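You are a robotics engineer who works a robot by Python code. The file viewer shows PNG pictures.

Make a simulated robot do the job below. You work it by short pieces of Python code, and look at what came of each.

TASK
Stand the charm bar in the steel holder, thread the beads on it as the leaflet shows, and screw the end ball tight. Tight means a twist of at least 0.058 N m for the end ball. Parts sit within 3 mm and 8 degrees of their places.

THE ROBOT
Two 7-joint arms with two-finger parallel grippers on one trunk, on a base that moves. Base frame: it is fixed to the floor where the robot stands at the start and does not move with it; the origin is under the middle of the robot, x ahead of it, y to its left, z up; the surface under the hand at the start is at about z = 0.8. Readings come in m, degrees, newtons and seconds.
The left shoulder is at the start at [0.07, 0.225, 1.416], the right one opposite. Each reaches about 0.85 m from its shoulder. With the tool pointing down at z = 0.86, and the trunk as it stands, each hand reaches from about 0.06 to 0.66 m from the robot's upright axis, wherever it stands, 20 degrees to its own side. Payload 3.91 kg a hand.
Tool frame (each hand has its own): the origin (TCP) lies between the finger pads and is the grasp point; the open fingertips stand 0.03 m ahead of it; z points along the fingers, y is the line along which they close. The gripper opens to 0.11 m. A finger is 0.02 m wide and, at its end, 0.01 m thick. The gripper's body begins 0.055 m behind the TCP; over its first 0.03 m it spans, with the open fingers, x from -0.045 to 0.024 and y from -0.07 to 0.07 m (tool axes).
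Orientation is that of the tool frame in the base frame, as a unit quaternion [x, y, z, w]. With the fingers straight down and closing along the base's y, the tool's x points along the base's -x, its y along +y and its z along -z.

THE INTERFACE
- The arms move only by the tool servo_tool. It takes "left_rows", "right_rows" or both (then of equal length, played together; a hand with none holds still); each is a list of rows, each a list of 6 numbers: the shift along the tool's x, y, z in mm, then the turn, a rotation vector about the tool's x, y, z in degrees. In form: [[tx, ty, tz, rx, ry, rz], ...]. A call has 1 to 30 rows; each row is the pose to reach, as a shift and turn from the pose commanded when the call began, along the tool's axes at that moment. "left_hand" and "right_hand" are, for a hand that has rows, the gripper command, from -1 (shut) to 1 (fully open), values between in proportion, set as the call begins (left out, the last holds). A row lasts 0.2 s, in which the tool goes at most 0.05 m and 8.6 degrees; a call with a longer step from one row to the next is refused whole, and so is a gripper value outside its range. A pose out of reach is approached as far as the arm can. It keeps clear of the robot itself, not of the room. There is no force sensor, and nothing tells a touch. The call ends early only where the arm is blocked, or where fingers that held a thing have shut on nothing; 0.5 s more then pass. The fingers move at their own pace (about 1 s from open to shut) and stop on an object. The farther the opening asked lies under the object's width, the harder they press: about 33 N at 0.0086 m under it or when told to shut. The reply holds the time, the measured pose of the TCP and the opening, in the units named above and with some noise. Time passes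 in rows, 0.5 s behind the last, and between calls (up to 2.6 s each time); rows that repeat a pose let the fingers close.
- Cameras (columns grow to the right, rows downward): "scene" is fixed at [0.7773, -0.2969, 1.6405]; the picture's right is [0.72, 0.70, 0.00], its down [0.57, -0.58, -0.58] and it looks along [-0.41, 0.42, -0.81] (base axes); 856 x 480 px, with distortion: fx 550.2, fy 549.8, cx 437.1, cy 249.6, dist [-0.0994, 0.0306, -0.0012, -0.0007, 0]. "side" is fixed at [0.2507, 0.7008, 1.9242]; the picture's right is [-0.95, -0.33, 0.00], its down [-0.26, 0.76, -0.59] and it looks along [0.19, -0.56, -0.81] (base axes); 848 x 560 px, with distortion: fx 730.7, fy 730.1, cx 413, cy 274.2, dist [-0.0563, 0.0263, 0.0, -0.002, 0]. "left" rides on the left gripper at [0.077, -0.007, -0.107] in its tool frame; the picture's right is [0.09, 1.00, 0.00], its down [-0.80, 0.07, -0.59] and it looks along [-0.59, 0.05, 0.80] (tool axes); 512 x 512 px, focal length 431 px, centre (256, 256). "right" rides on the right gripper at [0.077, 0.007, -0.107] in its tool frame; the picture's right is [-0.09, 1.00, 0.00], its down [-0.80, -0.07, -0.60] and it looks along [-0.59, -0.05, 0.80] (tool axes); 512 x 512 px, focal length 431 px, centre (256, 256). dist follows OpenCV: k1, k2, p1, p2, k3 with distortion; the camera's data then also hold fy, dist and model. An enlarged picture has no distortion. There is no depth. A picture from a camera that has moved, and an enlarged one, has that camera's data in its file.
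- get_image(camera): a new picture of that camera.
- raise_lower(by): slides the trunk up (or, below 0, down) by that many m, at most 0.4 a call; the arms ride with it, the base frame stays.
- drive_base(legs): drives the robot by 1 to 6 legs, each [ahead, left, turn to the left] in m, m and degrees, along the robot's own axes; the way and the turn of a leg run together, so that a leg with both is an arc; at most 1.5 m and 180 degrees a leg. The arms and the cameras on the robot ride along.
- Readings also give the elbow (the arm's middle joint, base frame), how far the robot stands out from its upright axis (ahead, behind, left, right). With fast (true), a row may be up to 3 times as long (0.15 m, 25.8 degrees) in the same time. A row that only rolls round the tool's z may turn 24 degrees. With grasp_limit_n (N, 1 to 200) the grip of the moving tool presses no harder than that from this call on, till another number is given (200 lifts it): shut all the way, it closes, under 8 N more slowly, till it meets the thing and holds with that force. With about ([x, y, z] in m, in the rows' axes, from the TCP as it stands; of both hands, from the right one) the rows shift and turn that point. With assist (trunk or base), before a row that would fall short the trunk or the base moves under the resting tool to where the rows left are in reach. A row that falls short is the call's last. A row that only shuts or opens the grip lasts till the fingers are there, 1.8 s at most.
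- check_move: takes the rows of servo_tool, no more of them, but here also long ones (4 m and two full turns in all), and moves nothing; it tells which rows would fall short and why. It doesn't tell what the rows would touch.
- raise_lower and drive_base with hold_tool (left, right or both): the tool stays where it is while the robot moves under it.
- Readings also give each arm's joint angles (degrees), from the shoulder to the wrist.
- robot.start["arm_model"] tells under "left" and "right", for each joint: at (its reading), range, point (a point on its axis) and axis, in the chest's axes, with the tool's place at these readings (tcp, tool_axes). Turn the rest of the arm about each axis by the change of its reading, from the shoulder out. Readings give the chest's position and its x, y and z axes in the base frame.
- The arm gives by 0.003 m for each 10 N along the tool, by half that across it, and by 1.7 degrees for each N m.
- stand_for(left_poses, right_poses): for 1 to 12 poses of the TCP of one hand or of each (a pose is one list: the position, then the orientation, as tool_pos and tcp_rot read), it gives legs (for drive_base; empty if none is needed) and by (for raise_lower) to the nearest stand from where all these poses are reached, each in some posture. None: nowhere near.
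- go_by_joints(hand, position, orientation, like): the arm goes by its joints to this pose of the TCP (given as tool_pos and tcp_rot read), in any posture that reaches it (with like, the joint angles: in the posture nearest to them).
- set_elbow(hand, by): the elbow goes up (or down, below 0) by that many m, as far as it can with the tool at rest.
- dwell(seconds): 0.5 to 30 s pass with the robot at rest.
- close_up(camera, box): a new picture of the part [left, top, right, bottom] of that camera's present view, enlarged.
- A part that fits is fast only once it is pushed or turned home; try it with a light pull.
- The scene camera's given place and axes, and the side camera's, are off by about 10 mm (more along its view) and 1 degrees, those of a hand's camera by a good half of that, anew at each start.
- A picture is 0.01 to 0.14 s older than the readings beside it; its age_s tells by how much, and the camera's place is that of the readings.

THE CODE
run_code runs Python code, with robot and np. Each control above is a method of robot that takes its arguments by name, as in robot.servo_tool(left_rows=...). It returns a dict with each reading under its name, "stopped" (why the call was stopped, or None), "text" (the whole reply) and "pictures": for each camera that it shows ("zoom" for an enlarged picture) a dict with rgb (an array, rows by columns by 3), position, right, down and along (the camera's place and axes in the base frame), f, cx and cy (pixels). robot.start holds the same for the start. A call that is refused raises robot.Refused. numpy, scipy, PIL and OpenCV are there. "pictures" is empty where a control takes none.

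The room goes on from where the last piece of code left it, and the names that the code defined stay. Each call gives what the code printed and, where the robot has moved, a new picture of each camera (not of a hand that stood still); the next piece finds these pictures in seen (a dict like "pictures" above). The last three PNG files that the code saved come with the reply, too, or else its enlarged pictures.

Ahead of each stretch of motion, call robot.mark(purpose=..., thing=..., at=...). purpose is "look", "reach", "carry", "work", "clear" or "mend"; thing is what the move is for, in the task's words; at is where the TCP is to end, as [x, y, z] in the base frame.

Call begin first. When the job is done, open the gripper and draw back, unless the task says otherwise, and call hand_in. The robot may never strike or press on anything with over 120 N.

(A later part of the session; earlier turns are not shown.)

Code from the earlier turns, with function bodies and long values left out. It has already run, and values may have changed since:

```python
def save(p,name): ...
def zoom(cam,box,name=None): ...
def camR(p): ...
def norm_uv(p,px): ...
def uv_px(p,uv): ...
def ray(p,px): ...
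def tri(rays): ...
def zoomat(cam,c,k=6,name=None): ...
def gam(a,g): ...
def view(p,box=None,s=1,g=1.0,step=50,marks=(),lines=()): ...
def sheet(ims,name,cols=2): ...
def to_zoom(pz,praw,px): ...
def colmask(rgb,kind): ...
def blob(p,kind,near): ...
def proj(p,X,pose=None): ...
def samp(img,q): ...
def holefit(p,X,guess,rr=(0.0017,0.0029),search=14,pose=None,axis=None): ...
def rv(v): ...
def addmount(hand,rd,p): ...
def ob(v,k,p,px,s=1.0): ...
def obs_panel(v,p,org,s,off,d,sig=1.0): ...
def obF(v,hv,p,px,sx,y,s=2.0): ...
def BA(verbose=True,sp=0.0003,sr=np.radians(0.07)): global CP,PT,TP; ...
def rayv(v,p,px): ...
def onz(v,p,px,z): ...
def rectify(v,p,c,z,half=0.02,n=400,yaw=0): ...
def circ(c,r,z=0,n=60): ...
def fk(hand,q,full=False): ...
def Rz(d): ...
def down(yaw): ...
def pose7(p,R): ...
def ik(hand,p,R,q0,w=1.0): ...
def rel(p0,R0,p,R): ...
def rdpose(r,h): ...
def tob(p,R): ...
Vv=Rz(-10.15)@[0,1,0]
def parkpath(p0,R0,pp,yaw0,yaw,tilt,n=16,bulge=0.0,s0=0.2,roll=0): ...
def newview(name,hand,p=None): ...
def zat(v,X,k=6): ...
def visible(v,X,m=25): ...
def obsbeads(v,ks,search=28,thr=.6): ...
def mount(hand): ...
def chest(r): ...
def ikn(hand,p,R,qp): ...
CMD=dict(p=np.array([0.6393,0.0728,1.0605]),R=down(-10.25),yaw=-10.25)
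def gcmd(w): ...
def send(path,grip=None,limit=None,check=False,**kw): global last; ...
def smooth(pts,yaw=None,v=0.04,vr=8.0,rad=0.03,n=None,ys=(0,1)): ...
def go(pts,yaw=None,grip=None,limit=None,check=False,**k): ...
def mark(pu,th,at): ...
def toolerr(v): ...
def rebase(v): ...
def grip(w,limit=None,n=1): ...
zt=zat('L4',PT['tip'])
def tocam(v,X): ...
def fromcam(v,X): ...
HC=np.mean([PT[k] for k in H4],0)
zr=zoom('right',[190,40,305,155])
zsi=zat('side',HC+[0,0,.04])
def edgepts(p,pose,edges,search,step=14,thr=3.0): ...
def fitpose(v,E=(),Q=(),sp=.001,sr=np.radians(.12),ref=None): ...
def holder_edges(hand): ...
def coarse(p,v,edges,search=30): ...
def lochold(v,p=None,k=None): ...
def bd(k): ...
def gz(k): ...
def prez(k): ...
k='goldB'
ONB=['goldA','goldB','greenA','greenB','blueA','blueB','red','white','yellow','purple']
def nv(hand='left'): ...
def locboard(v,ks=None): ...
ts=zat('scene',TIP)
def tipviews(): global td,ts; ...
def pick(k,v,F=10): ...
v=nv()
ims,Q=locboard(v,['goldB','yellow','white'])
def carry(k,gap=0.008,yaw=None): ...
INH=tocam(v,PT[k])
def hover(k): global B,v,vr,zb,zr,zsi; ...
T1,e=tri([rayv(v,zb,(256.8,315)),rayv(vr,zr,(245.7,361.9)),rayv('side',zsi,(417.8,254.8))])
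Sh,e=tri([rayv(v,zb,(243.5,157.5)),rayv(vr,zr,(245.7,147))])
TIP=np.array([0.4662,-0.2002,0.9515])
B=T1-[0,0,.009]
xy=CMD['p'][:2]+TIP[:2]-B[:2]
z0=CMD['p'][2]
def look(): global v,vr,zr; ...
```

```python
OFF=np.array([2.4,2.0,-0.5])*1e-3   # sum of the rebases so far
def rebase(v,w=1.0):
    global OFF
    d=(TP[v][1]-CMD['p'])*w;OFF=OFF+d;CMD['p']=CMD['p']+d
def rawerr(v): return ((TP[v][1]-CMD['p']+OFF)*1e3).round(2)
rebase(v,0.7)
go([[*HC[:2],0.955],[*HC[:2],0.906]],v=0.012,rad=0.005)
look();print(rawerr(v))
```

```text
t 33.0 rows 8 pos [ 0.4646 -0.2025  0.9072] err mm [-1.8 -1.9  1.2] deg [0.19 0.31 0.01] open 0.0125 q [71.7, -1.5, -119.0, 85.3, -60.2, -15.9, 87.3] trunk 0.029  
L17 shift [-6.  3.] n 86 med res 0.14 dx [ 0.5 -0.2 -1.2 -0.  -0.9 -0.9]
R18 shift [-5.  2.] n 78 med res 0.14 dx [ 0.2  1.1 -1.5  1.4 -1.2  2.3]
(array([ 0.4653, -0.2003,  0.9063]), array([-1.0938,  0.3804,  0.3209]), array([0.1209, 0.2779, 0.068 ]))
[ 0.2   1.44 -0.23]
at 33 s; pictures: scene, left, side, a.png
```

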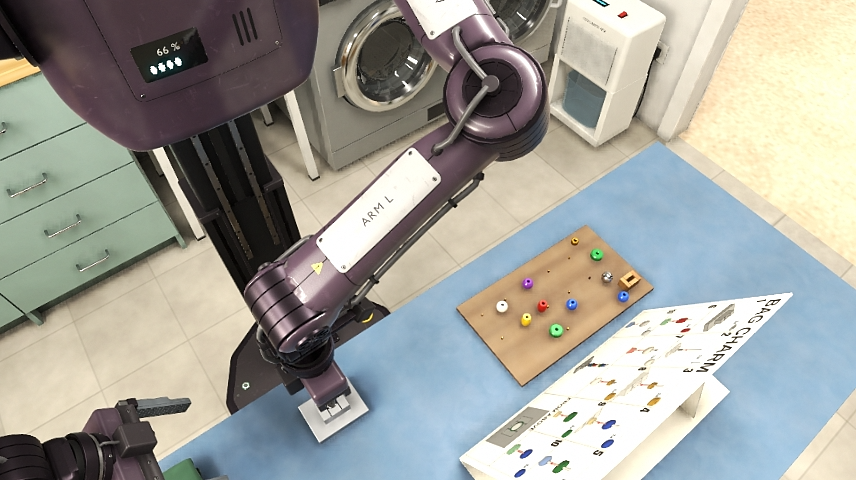

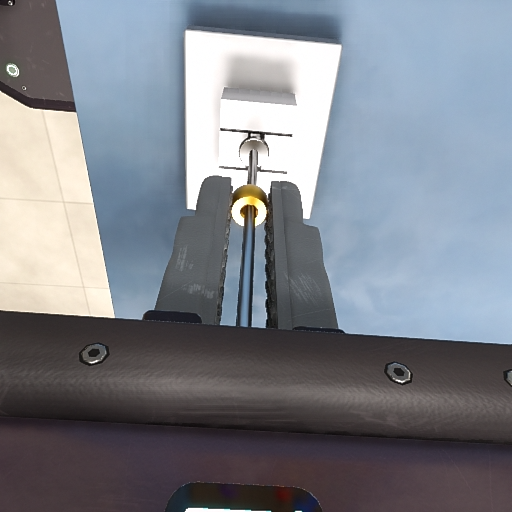

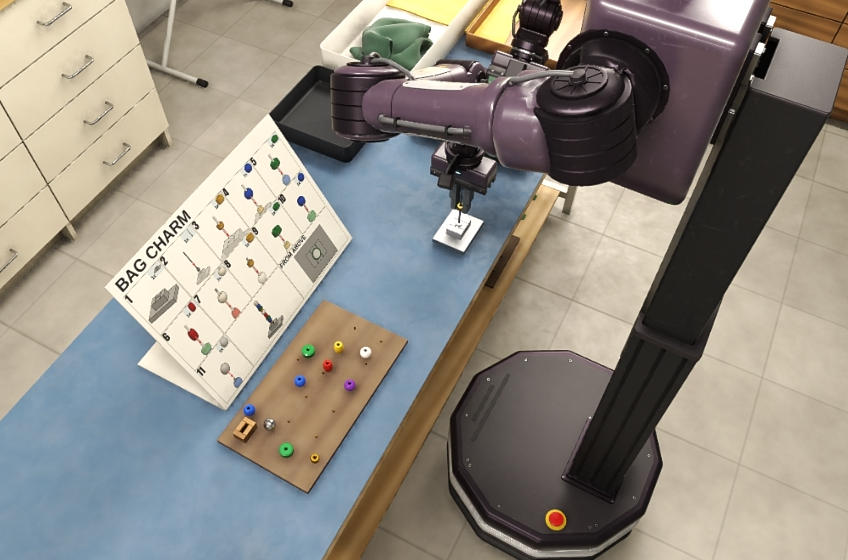

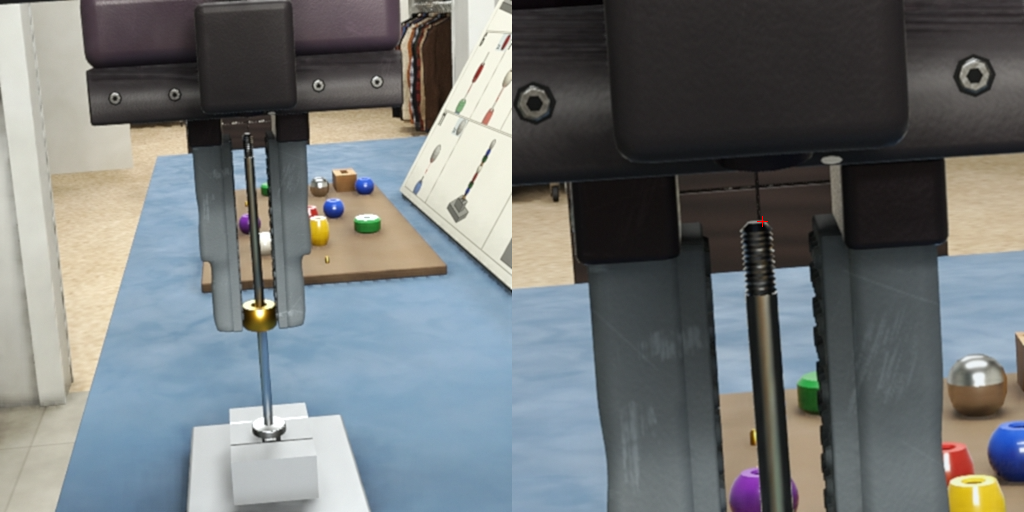

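```python
def setoff(o):
    global OFF
    o=np.array(o)*1e-3;CMD['p']=CMD['p']+o-OFF;OFF=o
def nextbead(prev,k_):
    global k,v,ims
    k=k_
    mark('clear',prev.rstrip('AB')+' bead',CMD['p']+0.06*Vv+[0,0,.04])
    grip(max(bd(k)['d']+.013,bd(prev)['d']+.010))
    mark('reach',k.rstrip('AB')+' bead',[*PT[k][:2],gz(k)])
    setoff([.4,1.2,-1.4])
    go([CMD['p']+0.06*Vv+[0,0,.045],[*PT[k][:2],prez(k)+.055],[*PT[k][:2],prez(k)]],rad=[(0.03,0.05),(0.08,0.045)],v=0.04,check=True)
    v=nv();ims,Q=locboard(v);print(rawerr(v))
    sheet(ims,'b.png',4)
    stack()
def stack():
    global vr,zt
    vr=nv('right');lochold(vr);zr=zoom('right',[155,100,345,290]);zt=zat(vr,TIP);q=proj(zt,TIP,CP[vr])
    sheet([view(zr,step=0).rotate(180),view(zt,(q[0]-50,q[1]-70,q[0]+50,q[1]+30),s=5,step=10,marks=[q]),tipviews()[0]],'a.png',3)
nextbead('goldB','blueB')
```

```text
t 34.0 rows 1 pos [ 0.4647 -0.2021  0.9071] err mm [-1.7 -1.5  1.1] deg [ 0.2   0.47 -0.15] open 0.0328 q [71.7, -1.5, -119.0, 85.3, -60.2, -15.8, 87.3] trunk 0.029  
t 38.0 rows 15 pos [0.6251 0.2099 0.8659] err mm [ 0.9 -1.2  0.6] deg [ 0.2   0.47 -0.15] open 0.0328 q [70.1, 56.6, -120.2, 81.1, -42.3, -4.3, 25.8] trunk 0.029  
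  L19 greenB [ 9.9 -5.8] 2.48 0.88
  L19 blueB [12.6 -3.3] 2.49 0.75
  L19 red [32.7 21.5] 2.52 0.19
  L19 purple [17.9 -4.3] 2.48 0.82
  dx [-1.   0.5  1.5 -0.2  0.6 -1.1] res [ 0.1  0.1  0.   0.  -0.2 -0.1] tool (array([0.6247, 0.2108, 0.8658]), array([ 0.4411, -0.3774,  0.4937]), array([ 0.2178,  0.2926, -0.0115]))
[ 0.84  0.82 -0.91]
R20 shift [-8.  3.] n 81 med res 0.1 dx [-0.7  1.  -1.4  0.8  0.3  0.4]
at 38 s; pictures: scene, left, side, b.png, a.png
```

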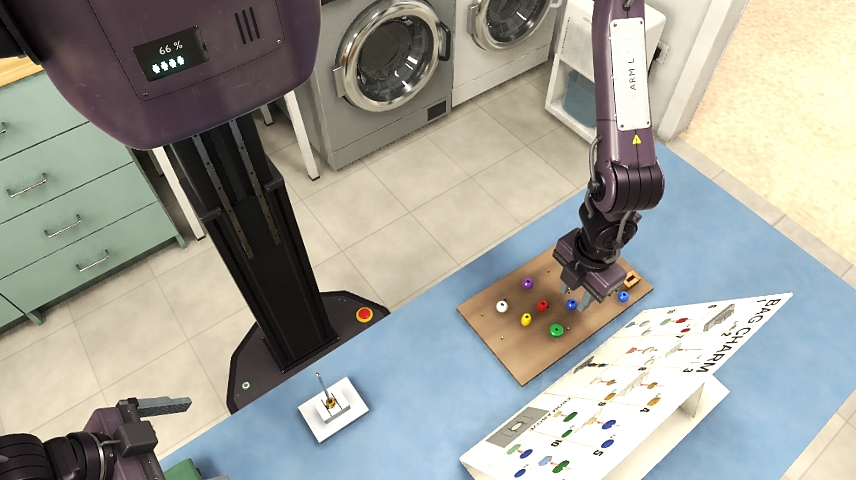

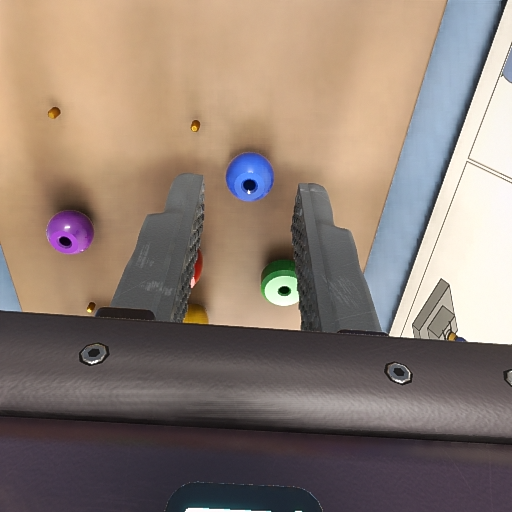

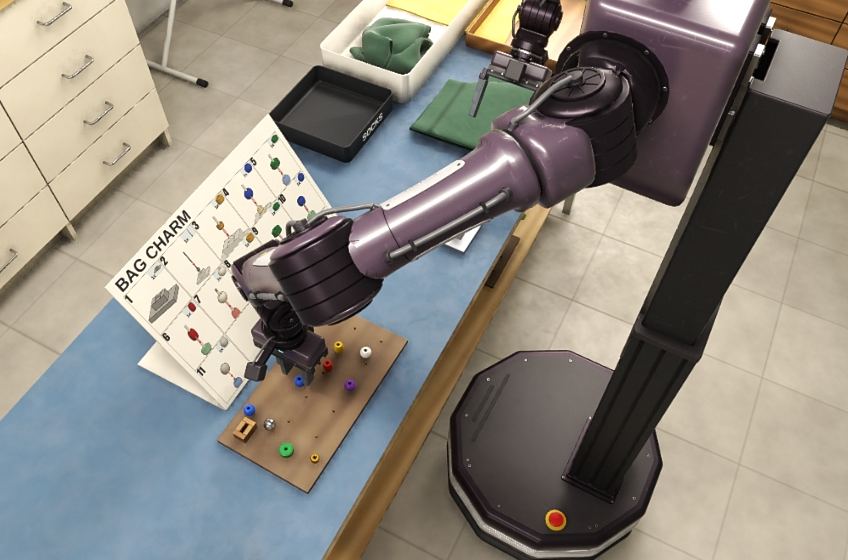

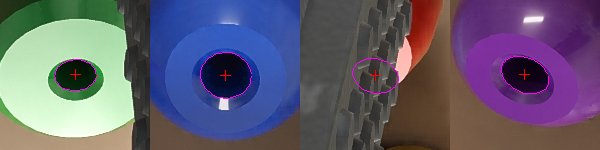

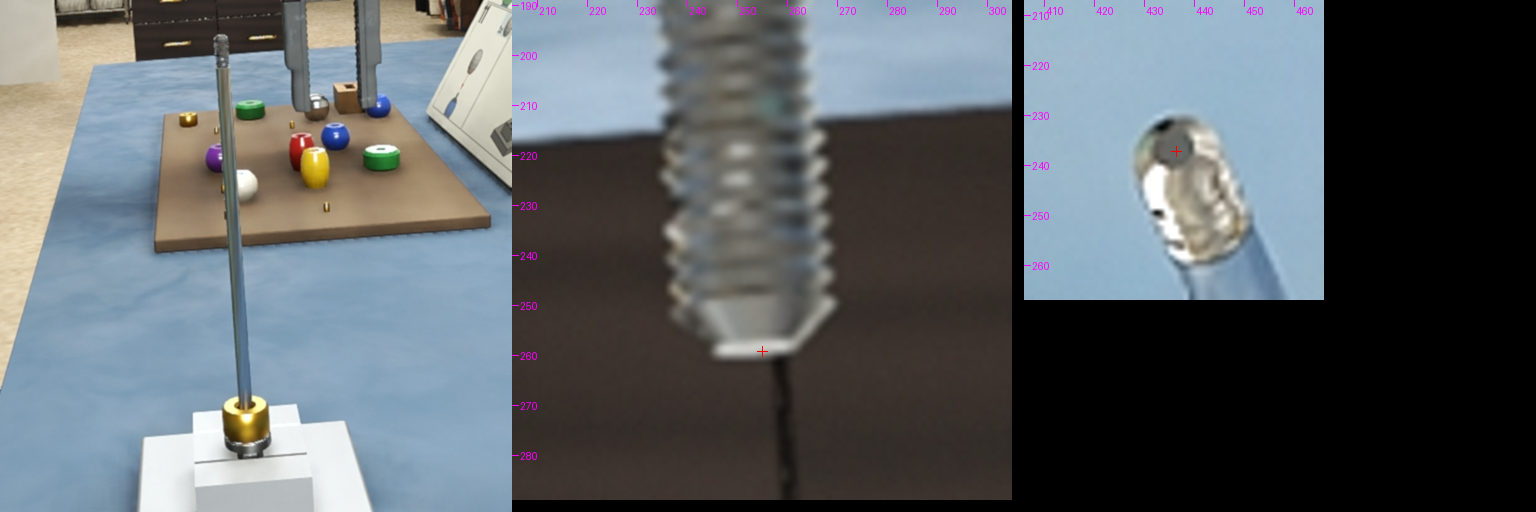

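```python
def hover(k):
    global v,vr,zb,zr,zsi,B
    v=nv();vr=nv('right');_,i1=lochold(v);_,i2=lochold(vr);print(toolerr(v),'raw',rawerr(v))
    X=fromcam(v,INH);zb=zat(v,X-[0,0,.008],5)
    ce,r,s,h=holefit(zb,X,proj(zb,X,CP[v]),rr=(.0024,.0027),search=28,pose=CP[v]);print('hole moved px',ce-proj(zb,X,CP[v]),s)
    if s>.55: X=onz(v,zb,ce,X[2])
    b=bd(k);B=X+[0,0,.001-b['h']];print('bead bottom',B,'minus tip',(B-TIP)*1e3)
    zr=zat(vr,TIP+[0,0,.01]);zsi=zat('side',TIP+[0,0,.01]);o=[]
    for p,w,bx,s in [(zb,v,None,1),(zr,vr,(56,56,456,456),1.28),(zsi,'side',(339,197,509,367),3)]:
        L=[proj(p,circ(B,rr,z),CP[w]) for rr,z in [(b['rt'],0),(b['rt'],b['h'])]]
        o.append(view(p,bx,s,marks=proj(p,[TIP,B],CP[w]),lines=L))
    sheet(o,'a.png',3)
def fetch(k):
    global v,INH
    rebase(v,0.7)
    go([[*PT[k][:2],gz(k)]],v=0.012);r=grip(0,limit=10)
    assert abs(r['left_opening']-bd(k)['d']+.001)<.0025
    v=nv();ims,Q=locboard(v);print('raw',rawerr(v));INH=tocam(v,PT[k]);e=TP[v][0].T@(PT[k]-TP[v][1]);print('in hand',e)
    assert np.linalg.norm(e[:2])<.003
    setoff([1.0,1.2,-.6]);carry(k);hover(k)
fetch(k)
```

```text
t 39.2 rows 4 pos [0.624  0.2092 0.8421] err mm [-0.2 -1.9  2.3] deg [ 0.2   0.47 -0.15] open 0.0328 q [66.3, 53.4, -120.1, 76.3, -39.5, -3.2, 25.4] trunk 0.029  
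t 40.7 rows 1 pos [0.6239 0.21   0.8417] err mm [-0.3 -1.1  1.9] deg [ 0.01  0.16 -0.24] open 0.019 q [66.3, 53.7, -120.0, 76.5, -39.1, -3.4, 25.2] trunk 0.029  
  L21 blueB [  7.2 -15.5] 2.52 0.59
  L21 purple [ 11.8 -14. ] 2.49 0.81
  dx [-0.5 -0.5  1.5 -0.5 -0.  -1.5] res [ 0.1  0.2 -0.1 -0.2] tool (array([0.6242, 0.2113, 0.8411]), array([-0.0111,  0.2028,  1.2948]), array([ 0.0547, -0.0481, -0.1057]))
raw [0.7  1.14 0.24]
in hand [-0.0002  0.      0.0188]
t 45.1 rows 16 pos [ 0.4679 -0.2008  0.9922] err mm [ 1.7 -0.6  0.2] deg [ 0.01  0.16 -0.24] open 0.019 q [79.9, 2.1, -110.8, 97.2, -70.1, -12.7, 94.7] trunk 0.029  
L22 shift [-4.  1.] n 102 med res 0.11 dx [ 0.4 -0.3 -0.5  0.5 -0.6 -0.4]
R23 shift [-10.   5.] n 78 med res 0.12 dx [-0.7  1.  -1.3  0.7  0.6  0.6]
(array([ 0.4683, -0.2   ,  0.9917]), array([ 2.0568,  0.1995, -0.2991]), array([ 0.0699,  0.0598, -0.0267])) raw [ 3.06  1.4  -0.9 ]
hole moved px [-0.0001  0.0721] 0.5678109955048452
bead bottom [ 0.4682 -0.2002  0.9579] minus tip [ 2.0322 -0.0041  6.406 ]
at 45 s; pictures: scene, left, side, a.png
```

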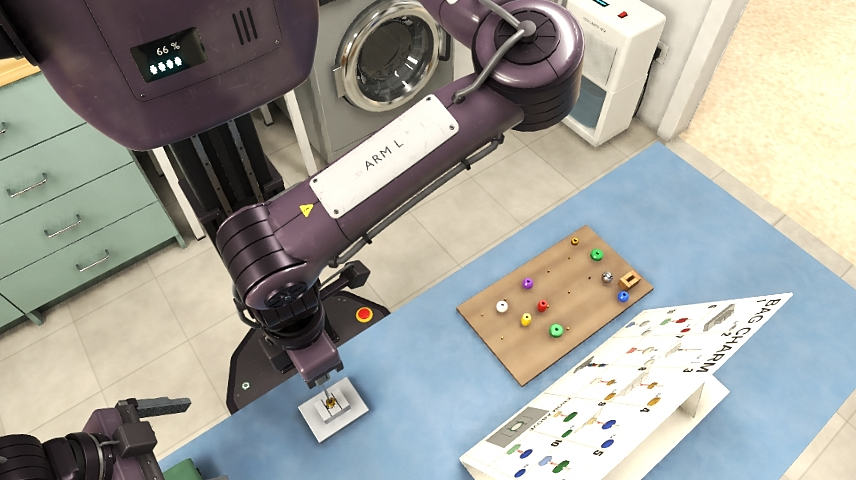

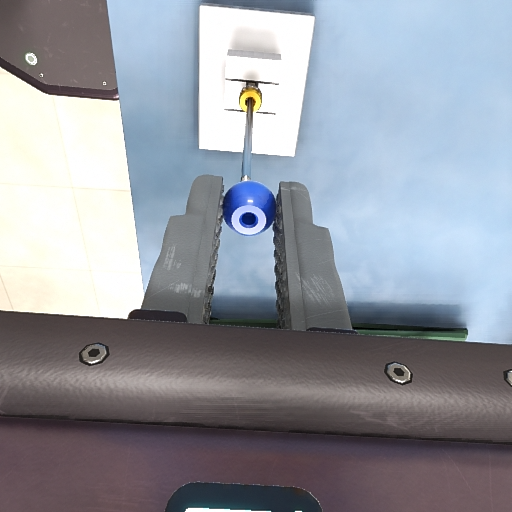

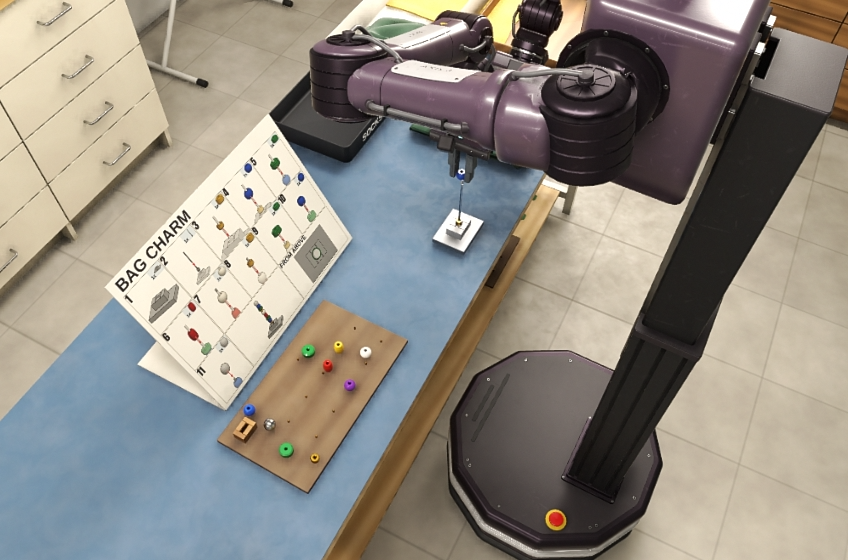

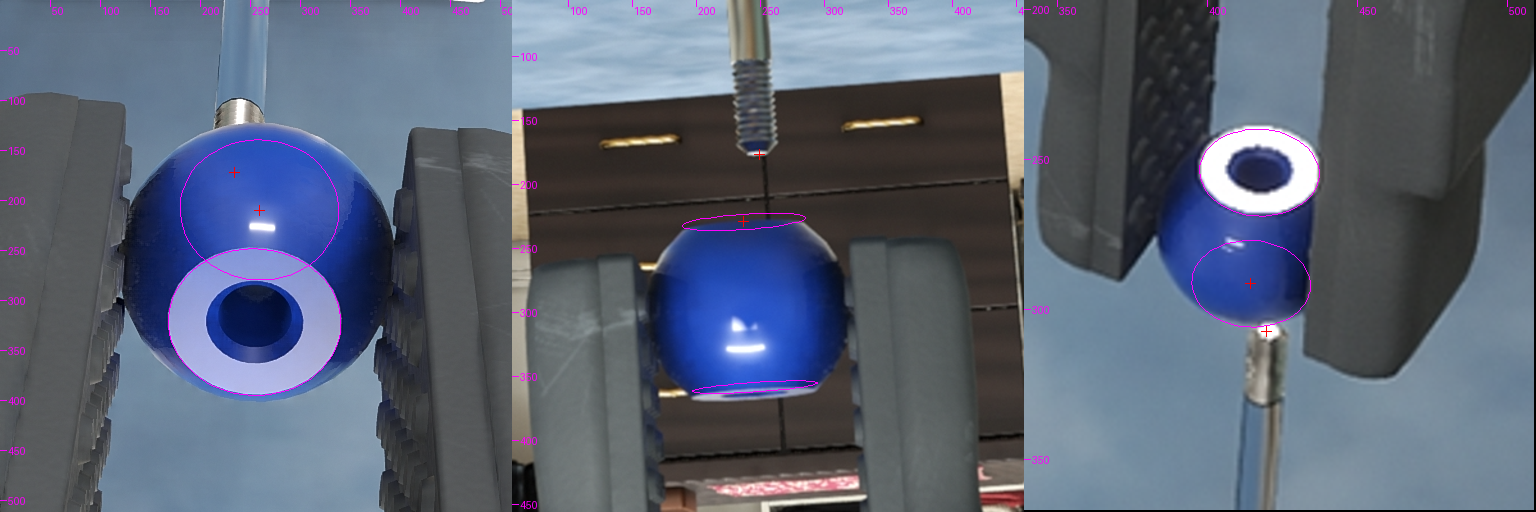

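```python
STK=[0.8313+0.009]
def thread(k):
    b=bd(k);e0=rawerr(v)[:2]*1e-3;inh=B-TP[v][1];gap=B[2]-TIP[2];z0=CMD['p'][2]
    zend=max(0.906,STK[0]+0.0012-inh[2]);D=z0-zend
    ds=[gap*.3,gap*.65,gap,gap+.003,gap+.007,gap+.013]
    ds=[d for d in ds if d<D-.002];rest=D-ds[-1];n=int(np.ceil(rest/.012))+(1 if rest>.008 else 0)
    w=np.ones(n);w[-1]=.45;w[0]*=.8;ds+=list(ds[-1]+rest*np.cumsum(w)/w.sum())
    path=[]
    for d in ds:
        off=np.array([np.interp(d,[0,gap+.003,.022,.085],[(e0[j]*.55+a*.45)]*2+[a,c]) for j,(a,c) in enumerate([(.0009,.0003),(.0008,.0013)])])
        tgt=TIP[:2]+(HC[:2]-TIP[:2])*np.clip((d-gap)/.06,0,1)
        path.append((np.r_[tgt-inh[:2]-off+OFF[:2],z0-d],CMD['R']))
    send(path);look();print('raw',rawerr(v),'bead bottom',fromcam(v,INH)[2]+.001-b['h'],'stack top',STK[0]);STK[0]+=b['h']
thread(k)
```

```text
t 48.0 rows 13 pos [ 0.4672 -0.2007  0.9072] err mm [ 0.  -0.2  1.2] deg [ 0.01  0.16 -0.24] open 0.019 q [71.3, -1.1, -118.4, 85.0, -60.5, -16.4, 86.5] trunk 0.029  
L24 shift [  2. -17.] n 78 med res 0.09 dx [-0.3 -1.   1.  -0.8 -0.2 -0.2]
R25 shift [-9.  5.] n 77 med res 0.11 dx [-0.7  0.9 -1.4  1.2  0.6  0.7]
(array([ 0.4679, -0.1998,  0.9064]), array([0.7033, 0.7556, 0.3887]), array([ 0.0951,  0.0739, -0.0336]))
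raw [ 1.7   1.96 -0.21] bead bottom 0.8725937233655721 stack top 0.8403
at 48 s; pictures: scene, left, side, a.png
```

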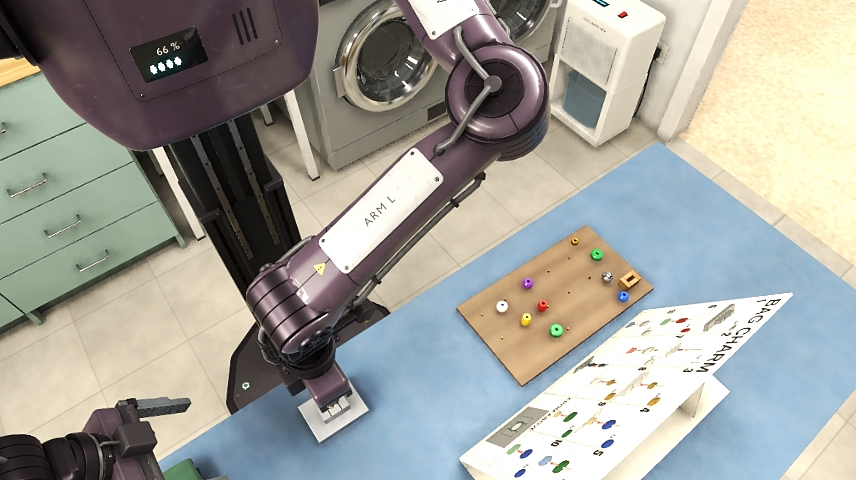

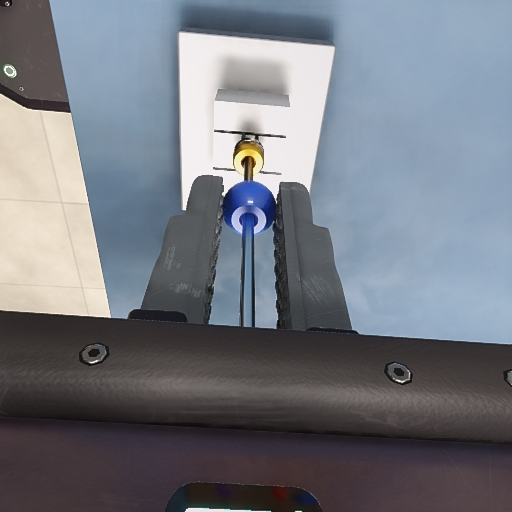

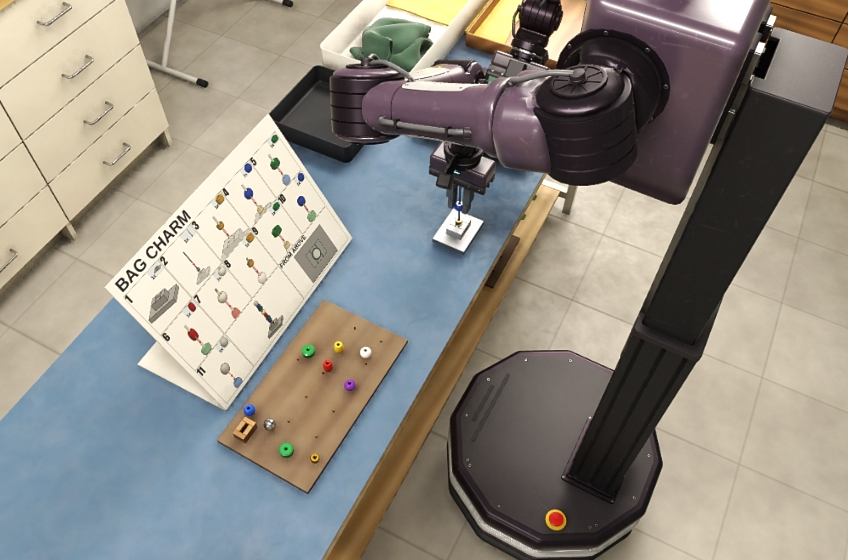

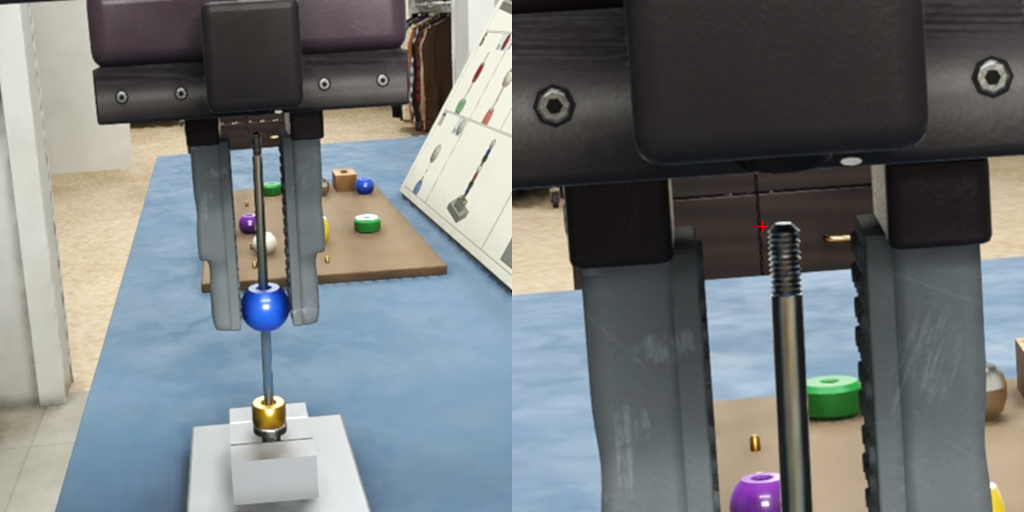

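```python
nextbead('blueB','greenB')
```

```text
t 49.0 rows 1 pos [ 0.4683 -0.2014  0.9061] err mm [ 1.1 -0.9  0.1] deg [ 0.1   0.24 -0.24] open 0.0372 q [71.2, -1.2, -118.5, 84.7, -60.5, -16.3, 86.4] trunk 0.029  
t 52.9 rows 14 pos [0.6358 0.1511 0.8621] err mm [ 0.7 -0.4  0.8] deg [ 0.1   0.24 -0.24] open 0.0372 q [71.1, 48.1, -121.7, 79.9, -43.0, -5.2, 33.3] trunk 0.029  
  L26 greenB [-0.6 -1. ] 2.52 0.8
  L26 red [-1.5 -2.5] 2.52 0.75
  L26 white [-2.3 -1.1] 2.52 0.78
  L26 yellow [-12.3 -25.5] 2.38 0.16
  dx [-0.  -0.3 -0.2  0.6  0.2  0.8] res [ 0.1 -0.4 -0.1  0.5 -0.  -0.2] tool (array([0.6356, 0.1517, 0.8619]), array([0.5112, 0.2011, 0.615 ]), array([ 0.1118,  0.0569, -0.0558]))
[ 0.91  1.4  -0.79]
R27 shift [-14.  -6.] n 83 med res 0.11 dx [-1.2  0.7 -0.1  1.6 -0.1  1.3]
at 53 s; pictures: scene, left, side, b.png, a.png
```

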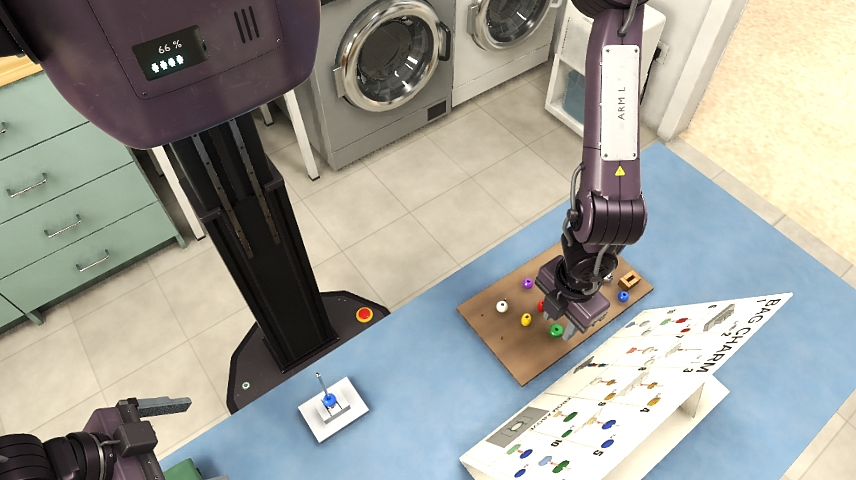

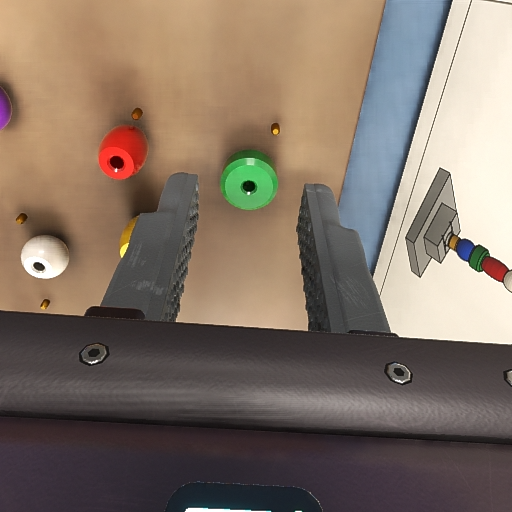

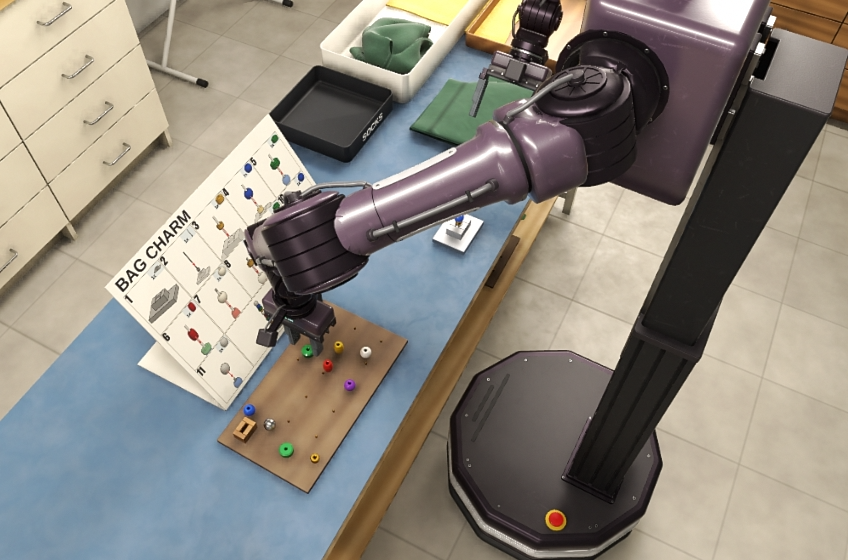

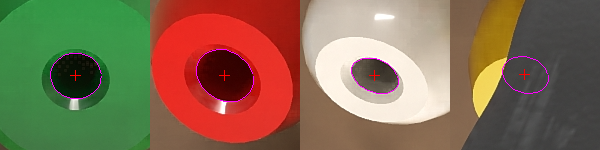

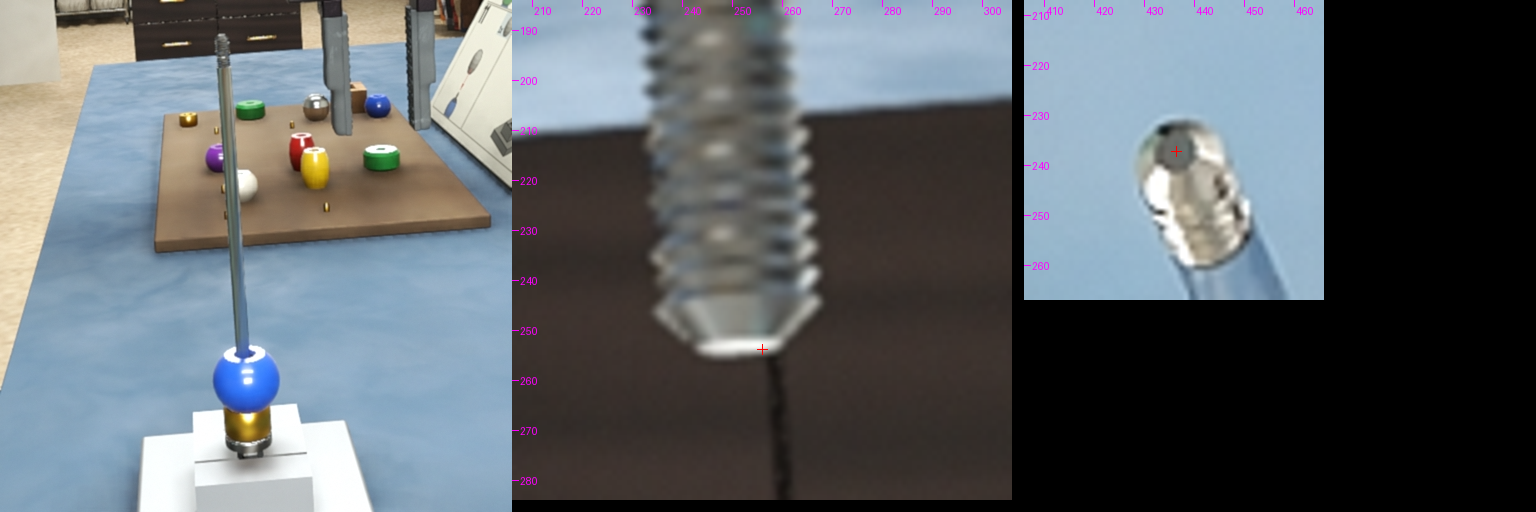

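```python
TIP=np.array([0.4664,-0.2002,0.9515])
def fetch(k,yaw=None):
    global v,INH
    rebase(v,0.7)
    go([[*PT[k][:2],gz(k)]],v=0.012);r=grip(0,limit=10)
    assert abs(r['left_opening']-bd(k)['d']+.001)<.0025
    v=nv();ims,Q=locboard(v);print('raw',rawerr(v));INH=tocam(v,PT[k]);e=TP[v][0].T@(PT[k]-TP[v][1]);print('in hand',e)
    assert np.linalg.norm(e[:2])<.003
    setoff([2.0,1.4,-.6]);carry(k,yaw=yaw);hover(k)
def thread(k):
    b=bd(k);e0=rawerr(v)[:2]*1e-3;inh=B-TP[v][1];gap=B[2]-TIP[2];z0=CMD['p'][2]
    zend=max(0.906,STK[0]+0.0008-inh[2]);D=z0-zend
    ds=[gap*.3,gap*.65,gap,gap+.003,gap+.007,gap+.013]
    ds=[d for d in ds if d<D-.002];rest=D-ds[-1];n=int(np.ceil(rest/.012))+(1 if rest>.005 else 0)
    w=np.ones(n);w[-1]=.45;w[0]*=.8;ds+=list(ds[-1]+rest*np.cumsum(w)/w.sum())
    path=[]
    for d in ds:
        off=np.array([np.interp(d,[0,gap+.003,.022,.085],[(e0[j]*.65+a*.35)]*2+[e0[j]*.3+a*.7,c]) for j,(a,c) in enumerate([(.0011,.0011),(.0009,.0016)])])
        tgt=TIP[:2]+(HC[:2]-TIP[:2])*np.clip((d-gap)/.06,0,1)*.5
        path.append((np.r_[tgt-inh[:2]-off+OFF[:2],z0-d],CMD['R']))
    send(path);look();print('raw',rawerr(v),'bead bottom',fromcam(v,INH)[2]+.001-b['h'],'stack top',STK[0]);STK[0]+=b['h']
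fetch(k)
```

```text
t 53.9 rows 2 pos [0.6351 0.1503 0.8406] err mm [-0.  -1.2  1.3] deg [-0.06  0.25 -0.24] open 0.0372 q [68.0, 45.7, -121.6, 75.6, -40.6, -4.4, 32.5] trunk 0.029  
t 55.7 rows 1 pos [0.6364 0.1518 0.8411] err mm [1.3 0.3 1.8] deg [-0.13  0.34 -0.24] open 0.0225 q [68.0, 45.9, -121.5, 75.7, -40.6, -4.3, 32.3] trunk 0.029  
  L28 greenB [-6.1 -5.8] 2.54 0.66
  L28 red [-4.1 -1.5] 2.52 0.74
  L28 white [-3.4 -0.2] 2.5 0.7
  L28 yellow [-4.3 -0.2] 2.51 0.68
  dx [ 0.3 -0.1  0.6  1.2 -2.3 -0.8] res [ 0.7  5.3 -0.9  0.4 -0.1 -0.1  0.3 -1.8] tool (array([0.6353, 0.1531, 0.8408]), array([0.2034, 1.5996, 1.5602]), array([ 0.0105,  0.0355, -0.0909]))
raw [0.96 2.94 0.59]
in hand [-0.0016  0.0001  0.0226]
t 59.7 rows 15 pos [ 0.4656 -0.2022  0.9929] err mm [-0.8 -2.   1.4] deg [-0.13  0.34 -0.24] open 0.0225 q [82.3, 0.9, -113.5, 98.1, -67.4, -10.9, 96.5] trunk 0.029  
L29 shift [-6. -2.] n 100 med res 0.09 dx [ 0.6 -0.6 -0.6  0.2 -0.8  0.5]
R30 shift [-13.  -4.] n 75 med res 0.09 dx [-1.3  0.5 -0.3  2.3 -0.4  1.1]
(array([ 0.4646, -0.2003,  0.9915]), array([-1.7643, -0.112 , -0.0206]), array([-0.028 ,  0.2132, -0.0847])) raw [ 0.24  1.29 -0.62]
hole moved px [-0.5993 -4.5202] 0.538571819141731
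bead bottom [ 0.4644 -0.2019  0.9579] minus tip [-2.0375 -1.7268  6.421 ]
at 60 s; pictures: scene, left, side, a.png
```

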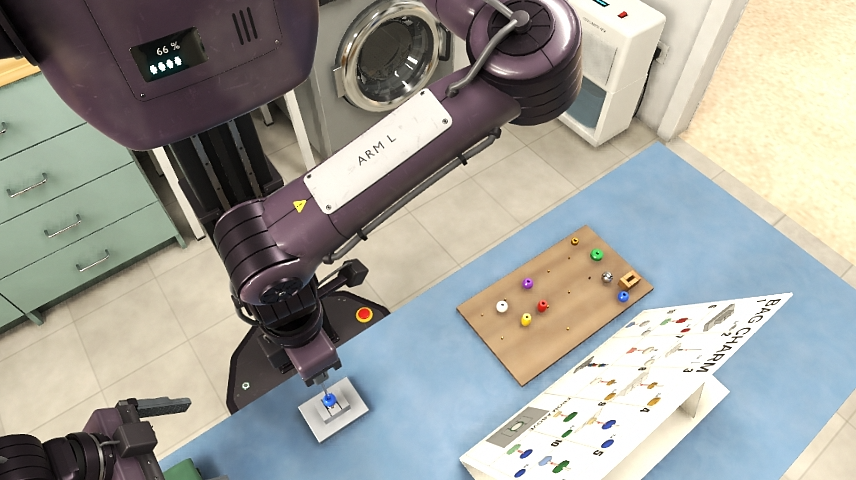

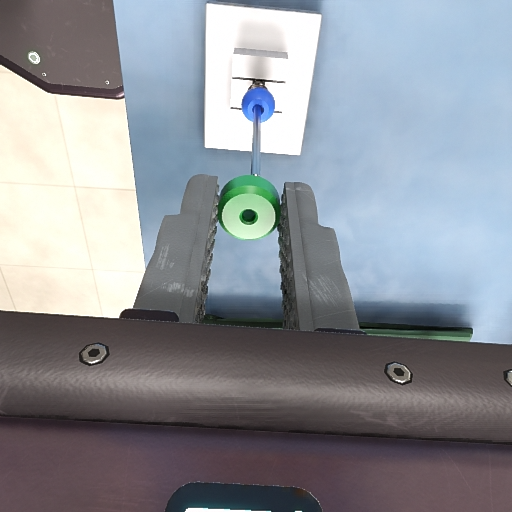

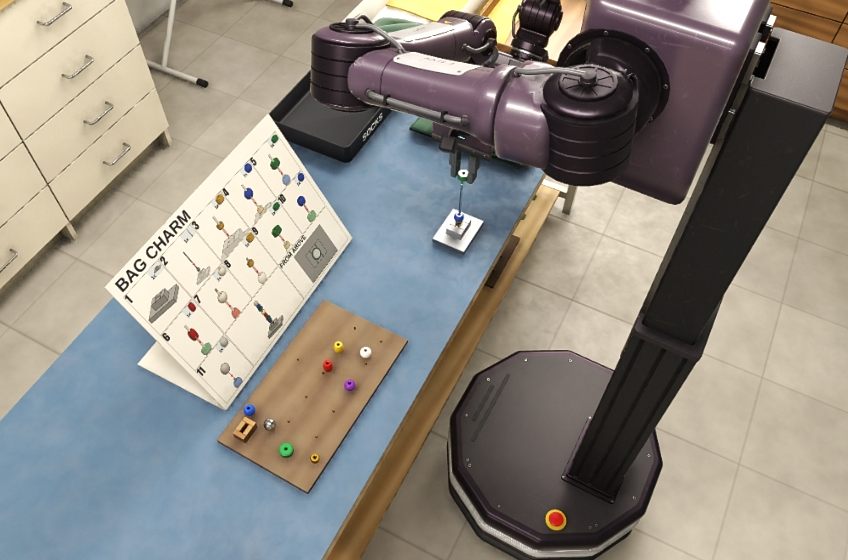

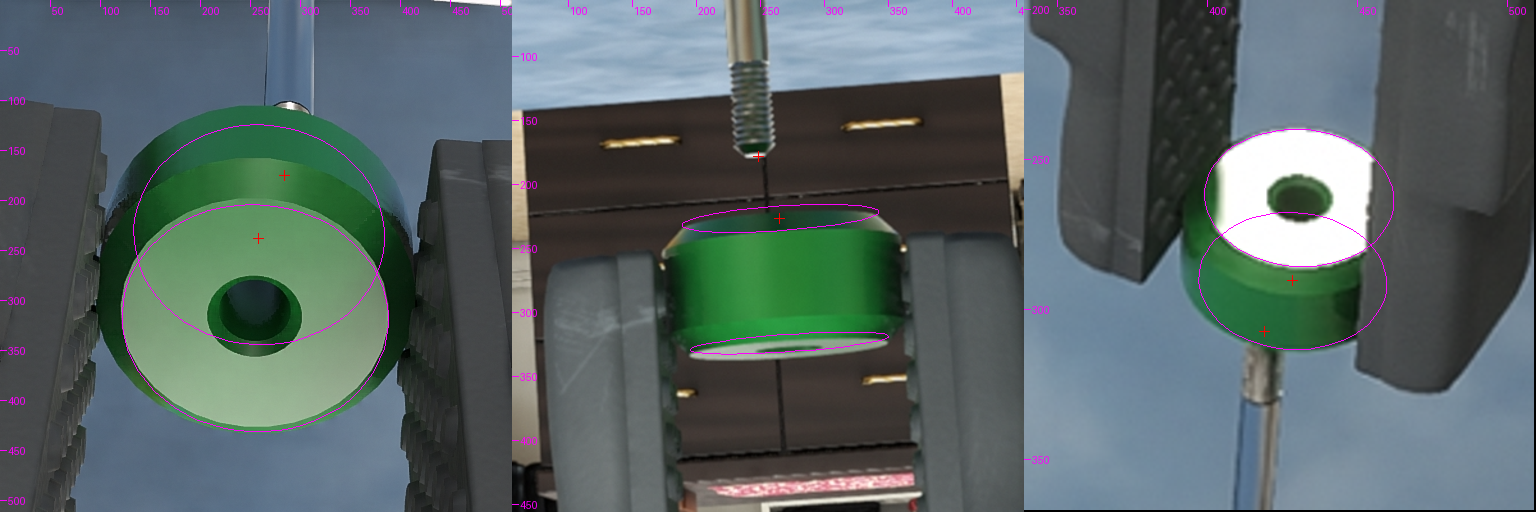

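```python
thread(k)
```

```text
t 62.7 rows 13 pos [ 0.4664 -0.2009  0.9072] err mm [-1.2 -1.9  1.2] deg [-0.06  0.25 -0.24] open 0.0225 q [73.3, -2.4, -121.4, 85.6, -58.1, -14.4, 88.5] trunk 0.029  
L31 shift [-1. 10.] n 102 med res 0.2 dx [ 0.1  0.8 -0.9 -0.5 -0.7  0.2]
R32 shift [-13.  -4.] n 75 med res 0.09 dx [-1.1  0.4 -0.3  2.4 -0.3  1.3]
(array([ 0.466 , -0.1997,  0.9058]), array([-1.6181, -0.6699, -0.1572]), array([-0.0128,  0.1155, -0.0052]))
raw [ 0.38  0.73 -0.76] bead bottom 0.8722835685429865 stack top 0.8563000000000001
at 63 s; pictures: scene, left, side, a.png
```

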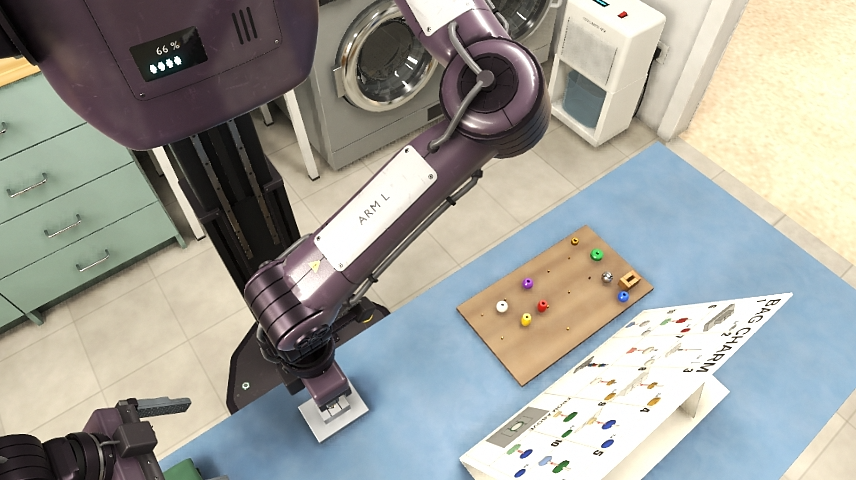

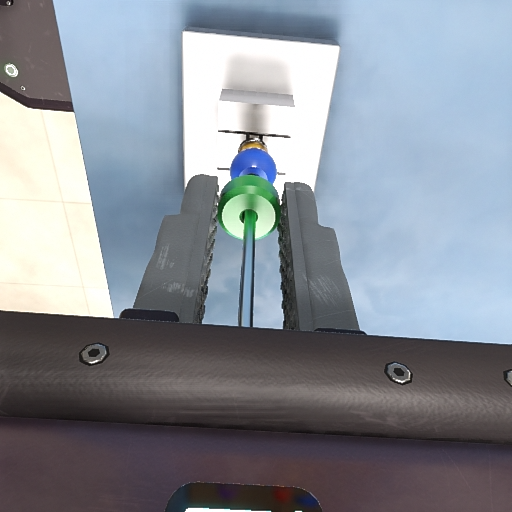

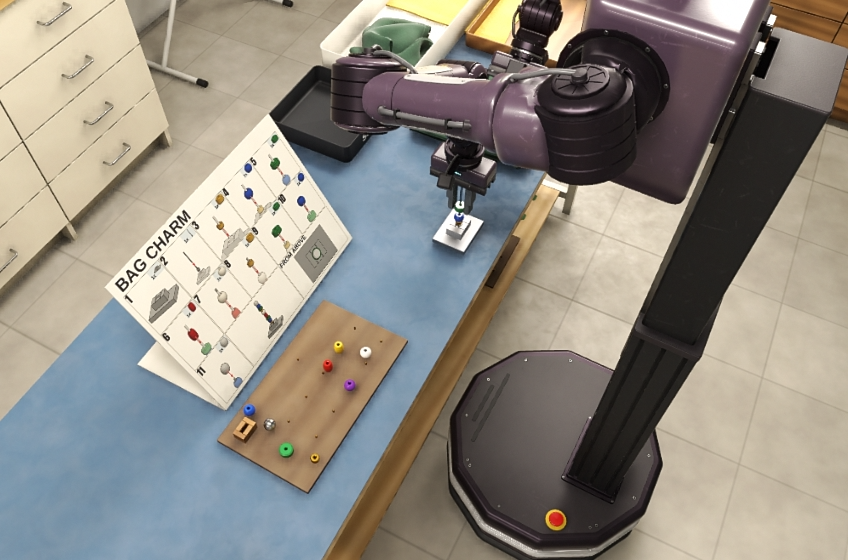

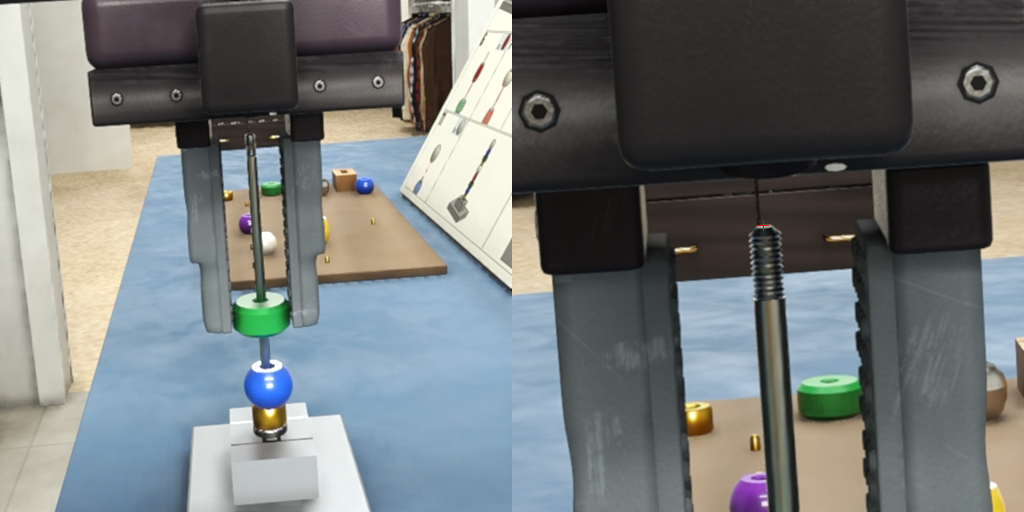

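```python
def nextbead(prev,k_,yaw=None):
    global k,v,ims
    k=k_
    mark('clear',prev.rstrip('AB')+' bead',CMD['p']+0.06*Vv+[0,0,.04])
    grip(max(bd(k)['d']+.013,bd(prev)['d']+.010))
    mark('reach',k.rstrip('AB')+' bead',[*PT[k][:2],gz(k)])
    setoff([.7,1.4,-.6])
    go([CMD['p']+0.06*Vv+[0,0,.035]],check=True,v=1) if False else None
    go([CMD['p']+0.06*Vv+[0,0,.04],[*PT[k][:2],prez(k)+.055],[*PT[k][:2],prez(k)]],rad=[(0.03,0.05),(0.08,0.045)],v=0.04,check=True,yaw=yaw,ys=(.15,.95))
    v=nv();ims,Q=locboard(v);print(rawerr(v))
    sheet(ims,'b.png',4)
    stack()
nextbead('greenB','red')
```

```text
t 63.5 rows 1 pos [ 0.4654 -0.2003  0.907 ] err mm [-2.2 -1.3  1. ] deg [-0.06  0.25 -0.24] open 0.0345 q [73.4, -2.3, -121.4, 85.7, -58.2, -14.3, 88.5] trunk 0.029  
t 67.3 rows 13 pos [0.5914 0.1703 0.8721] err mm [2.  0.  0.8] deg [-0.13  0.34 -0.24] open 0.0345 q [72.4, 56.5, -123.9, 90.7, -41.5, -10.1, 32.7] trunk 0.029  
  L33 red [6.8 3.5] 2.51 0.73
  L33 white [  2.6 -12.8] 2.43 0.03
  L33 yellow [5.9 3.5] 2.5 0.76
  L33 purple [7.3 4.6] 2.51 0.8
  dx [-0.6  0.3 -0.1  0.6 -0.  -0.6] res [-0.2  0.6  0.2 -0.3 -0.  -0.3] tool (array([0.5902, 0.1722, 0.8708]), array([ 0.7258,  1.9696, -0.5517]), array([ 0.0385,  0.1493, -0.0032]))
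[ 1.43  3.37 -1.15]
R34 shift [-13.  -5.] n 80 med res 0.1 dx [-1.1  0.6 -0.3  2.4 -0.4  1.4]
at 67 s; pictures: scene, left, side, b.png, a.png
```

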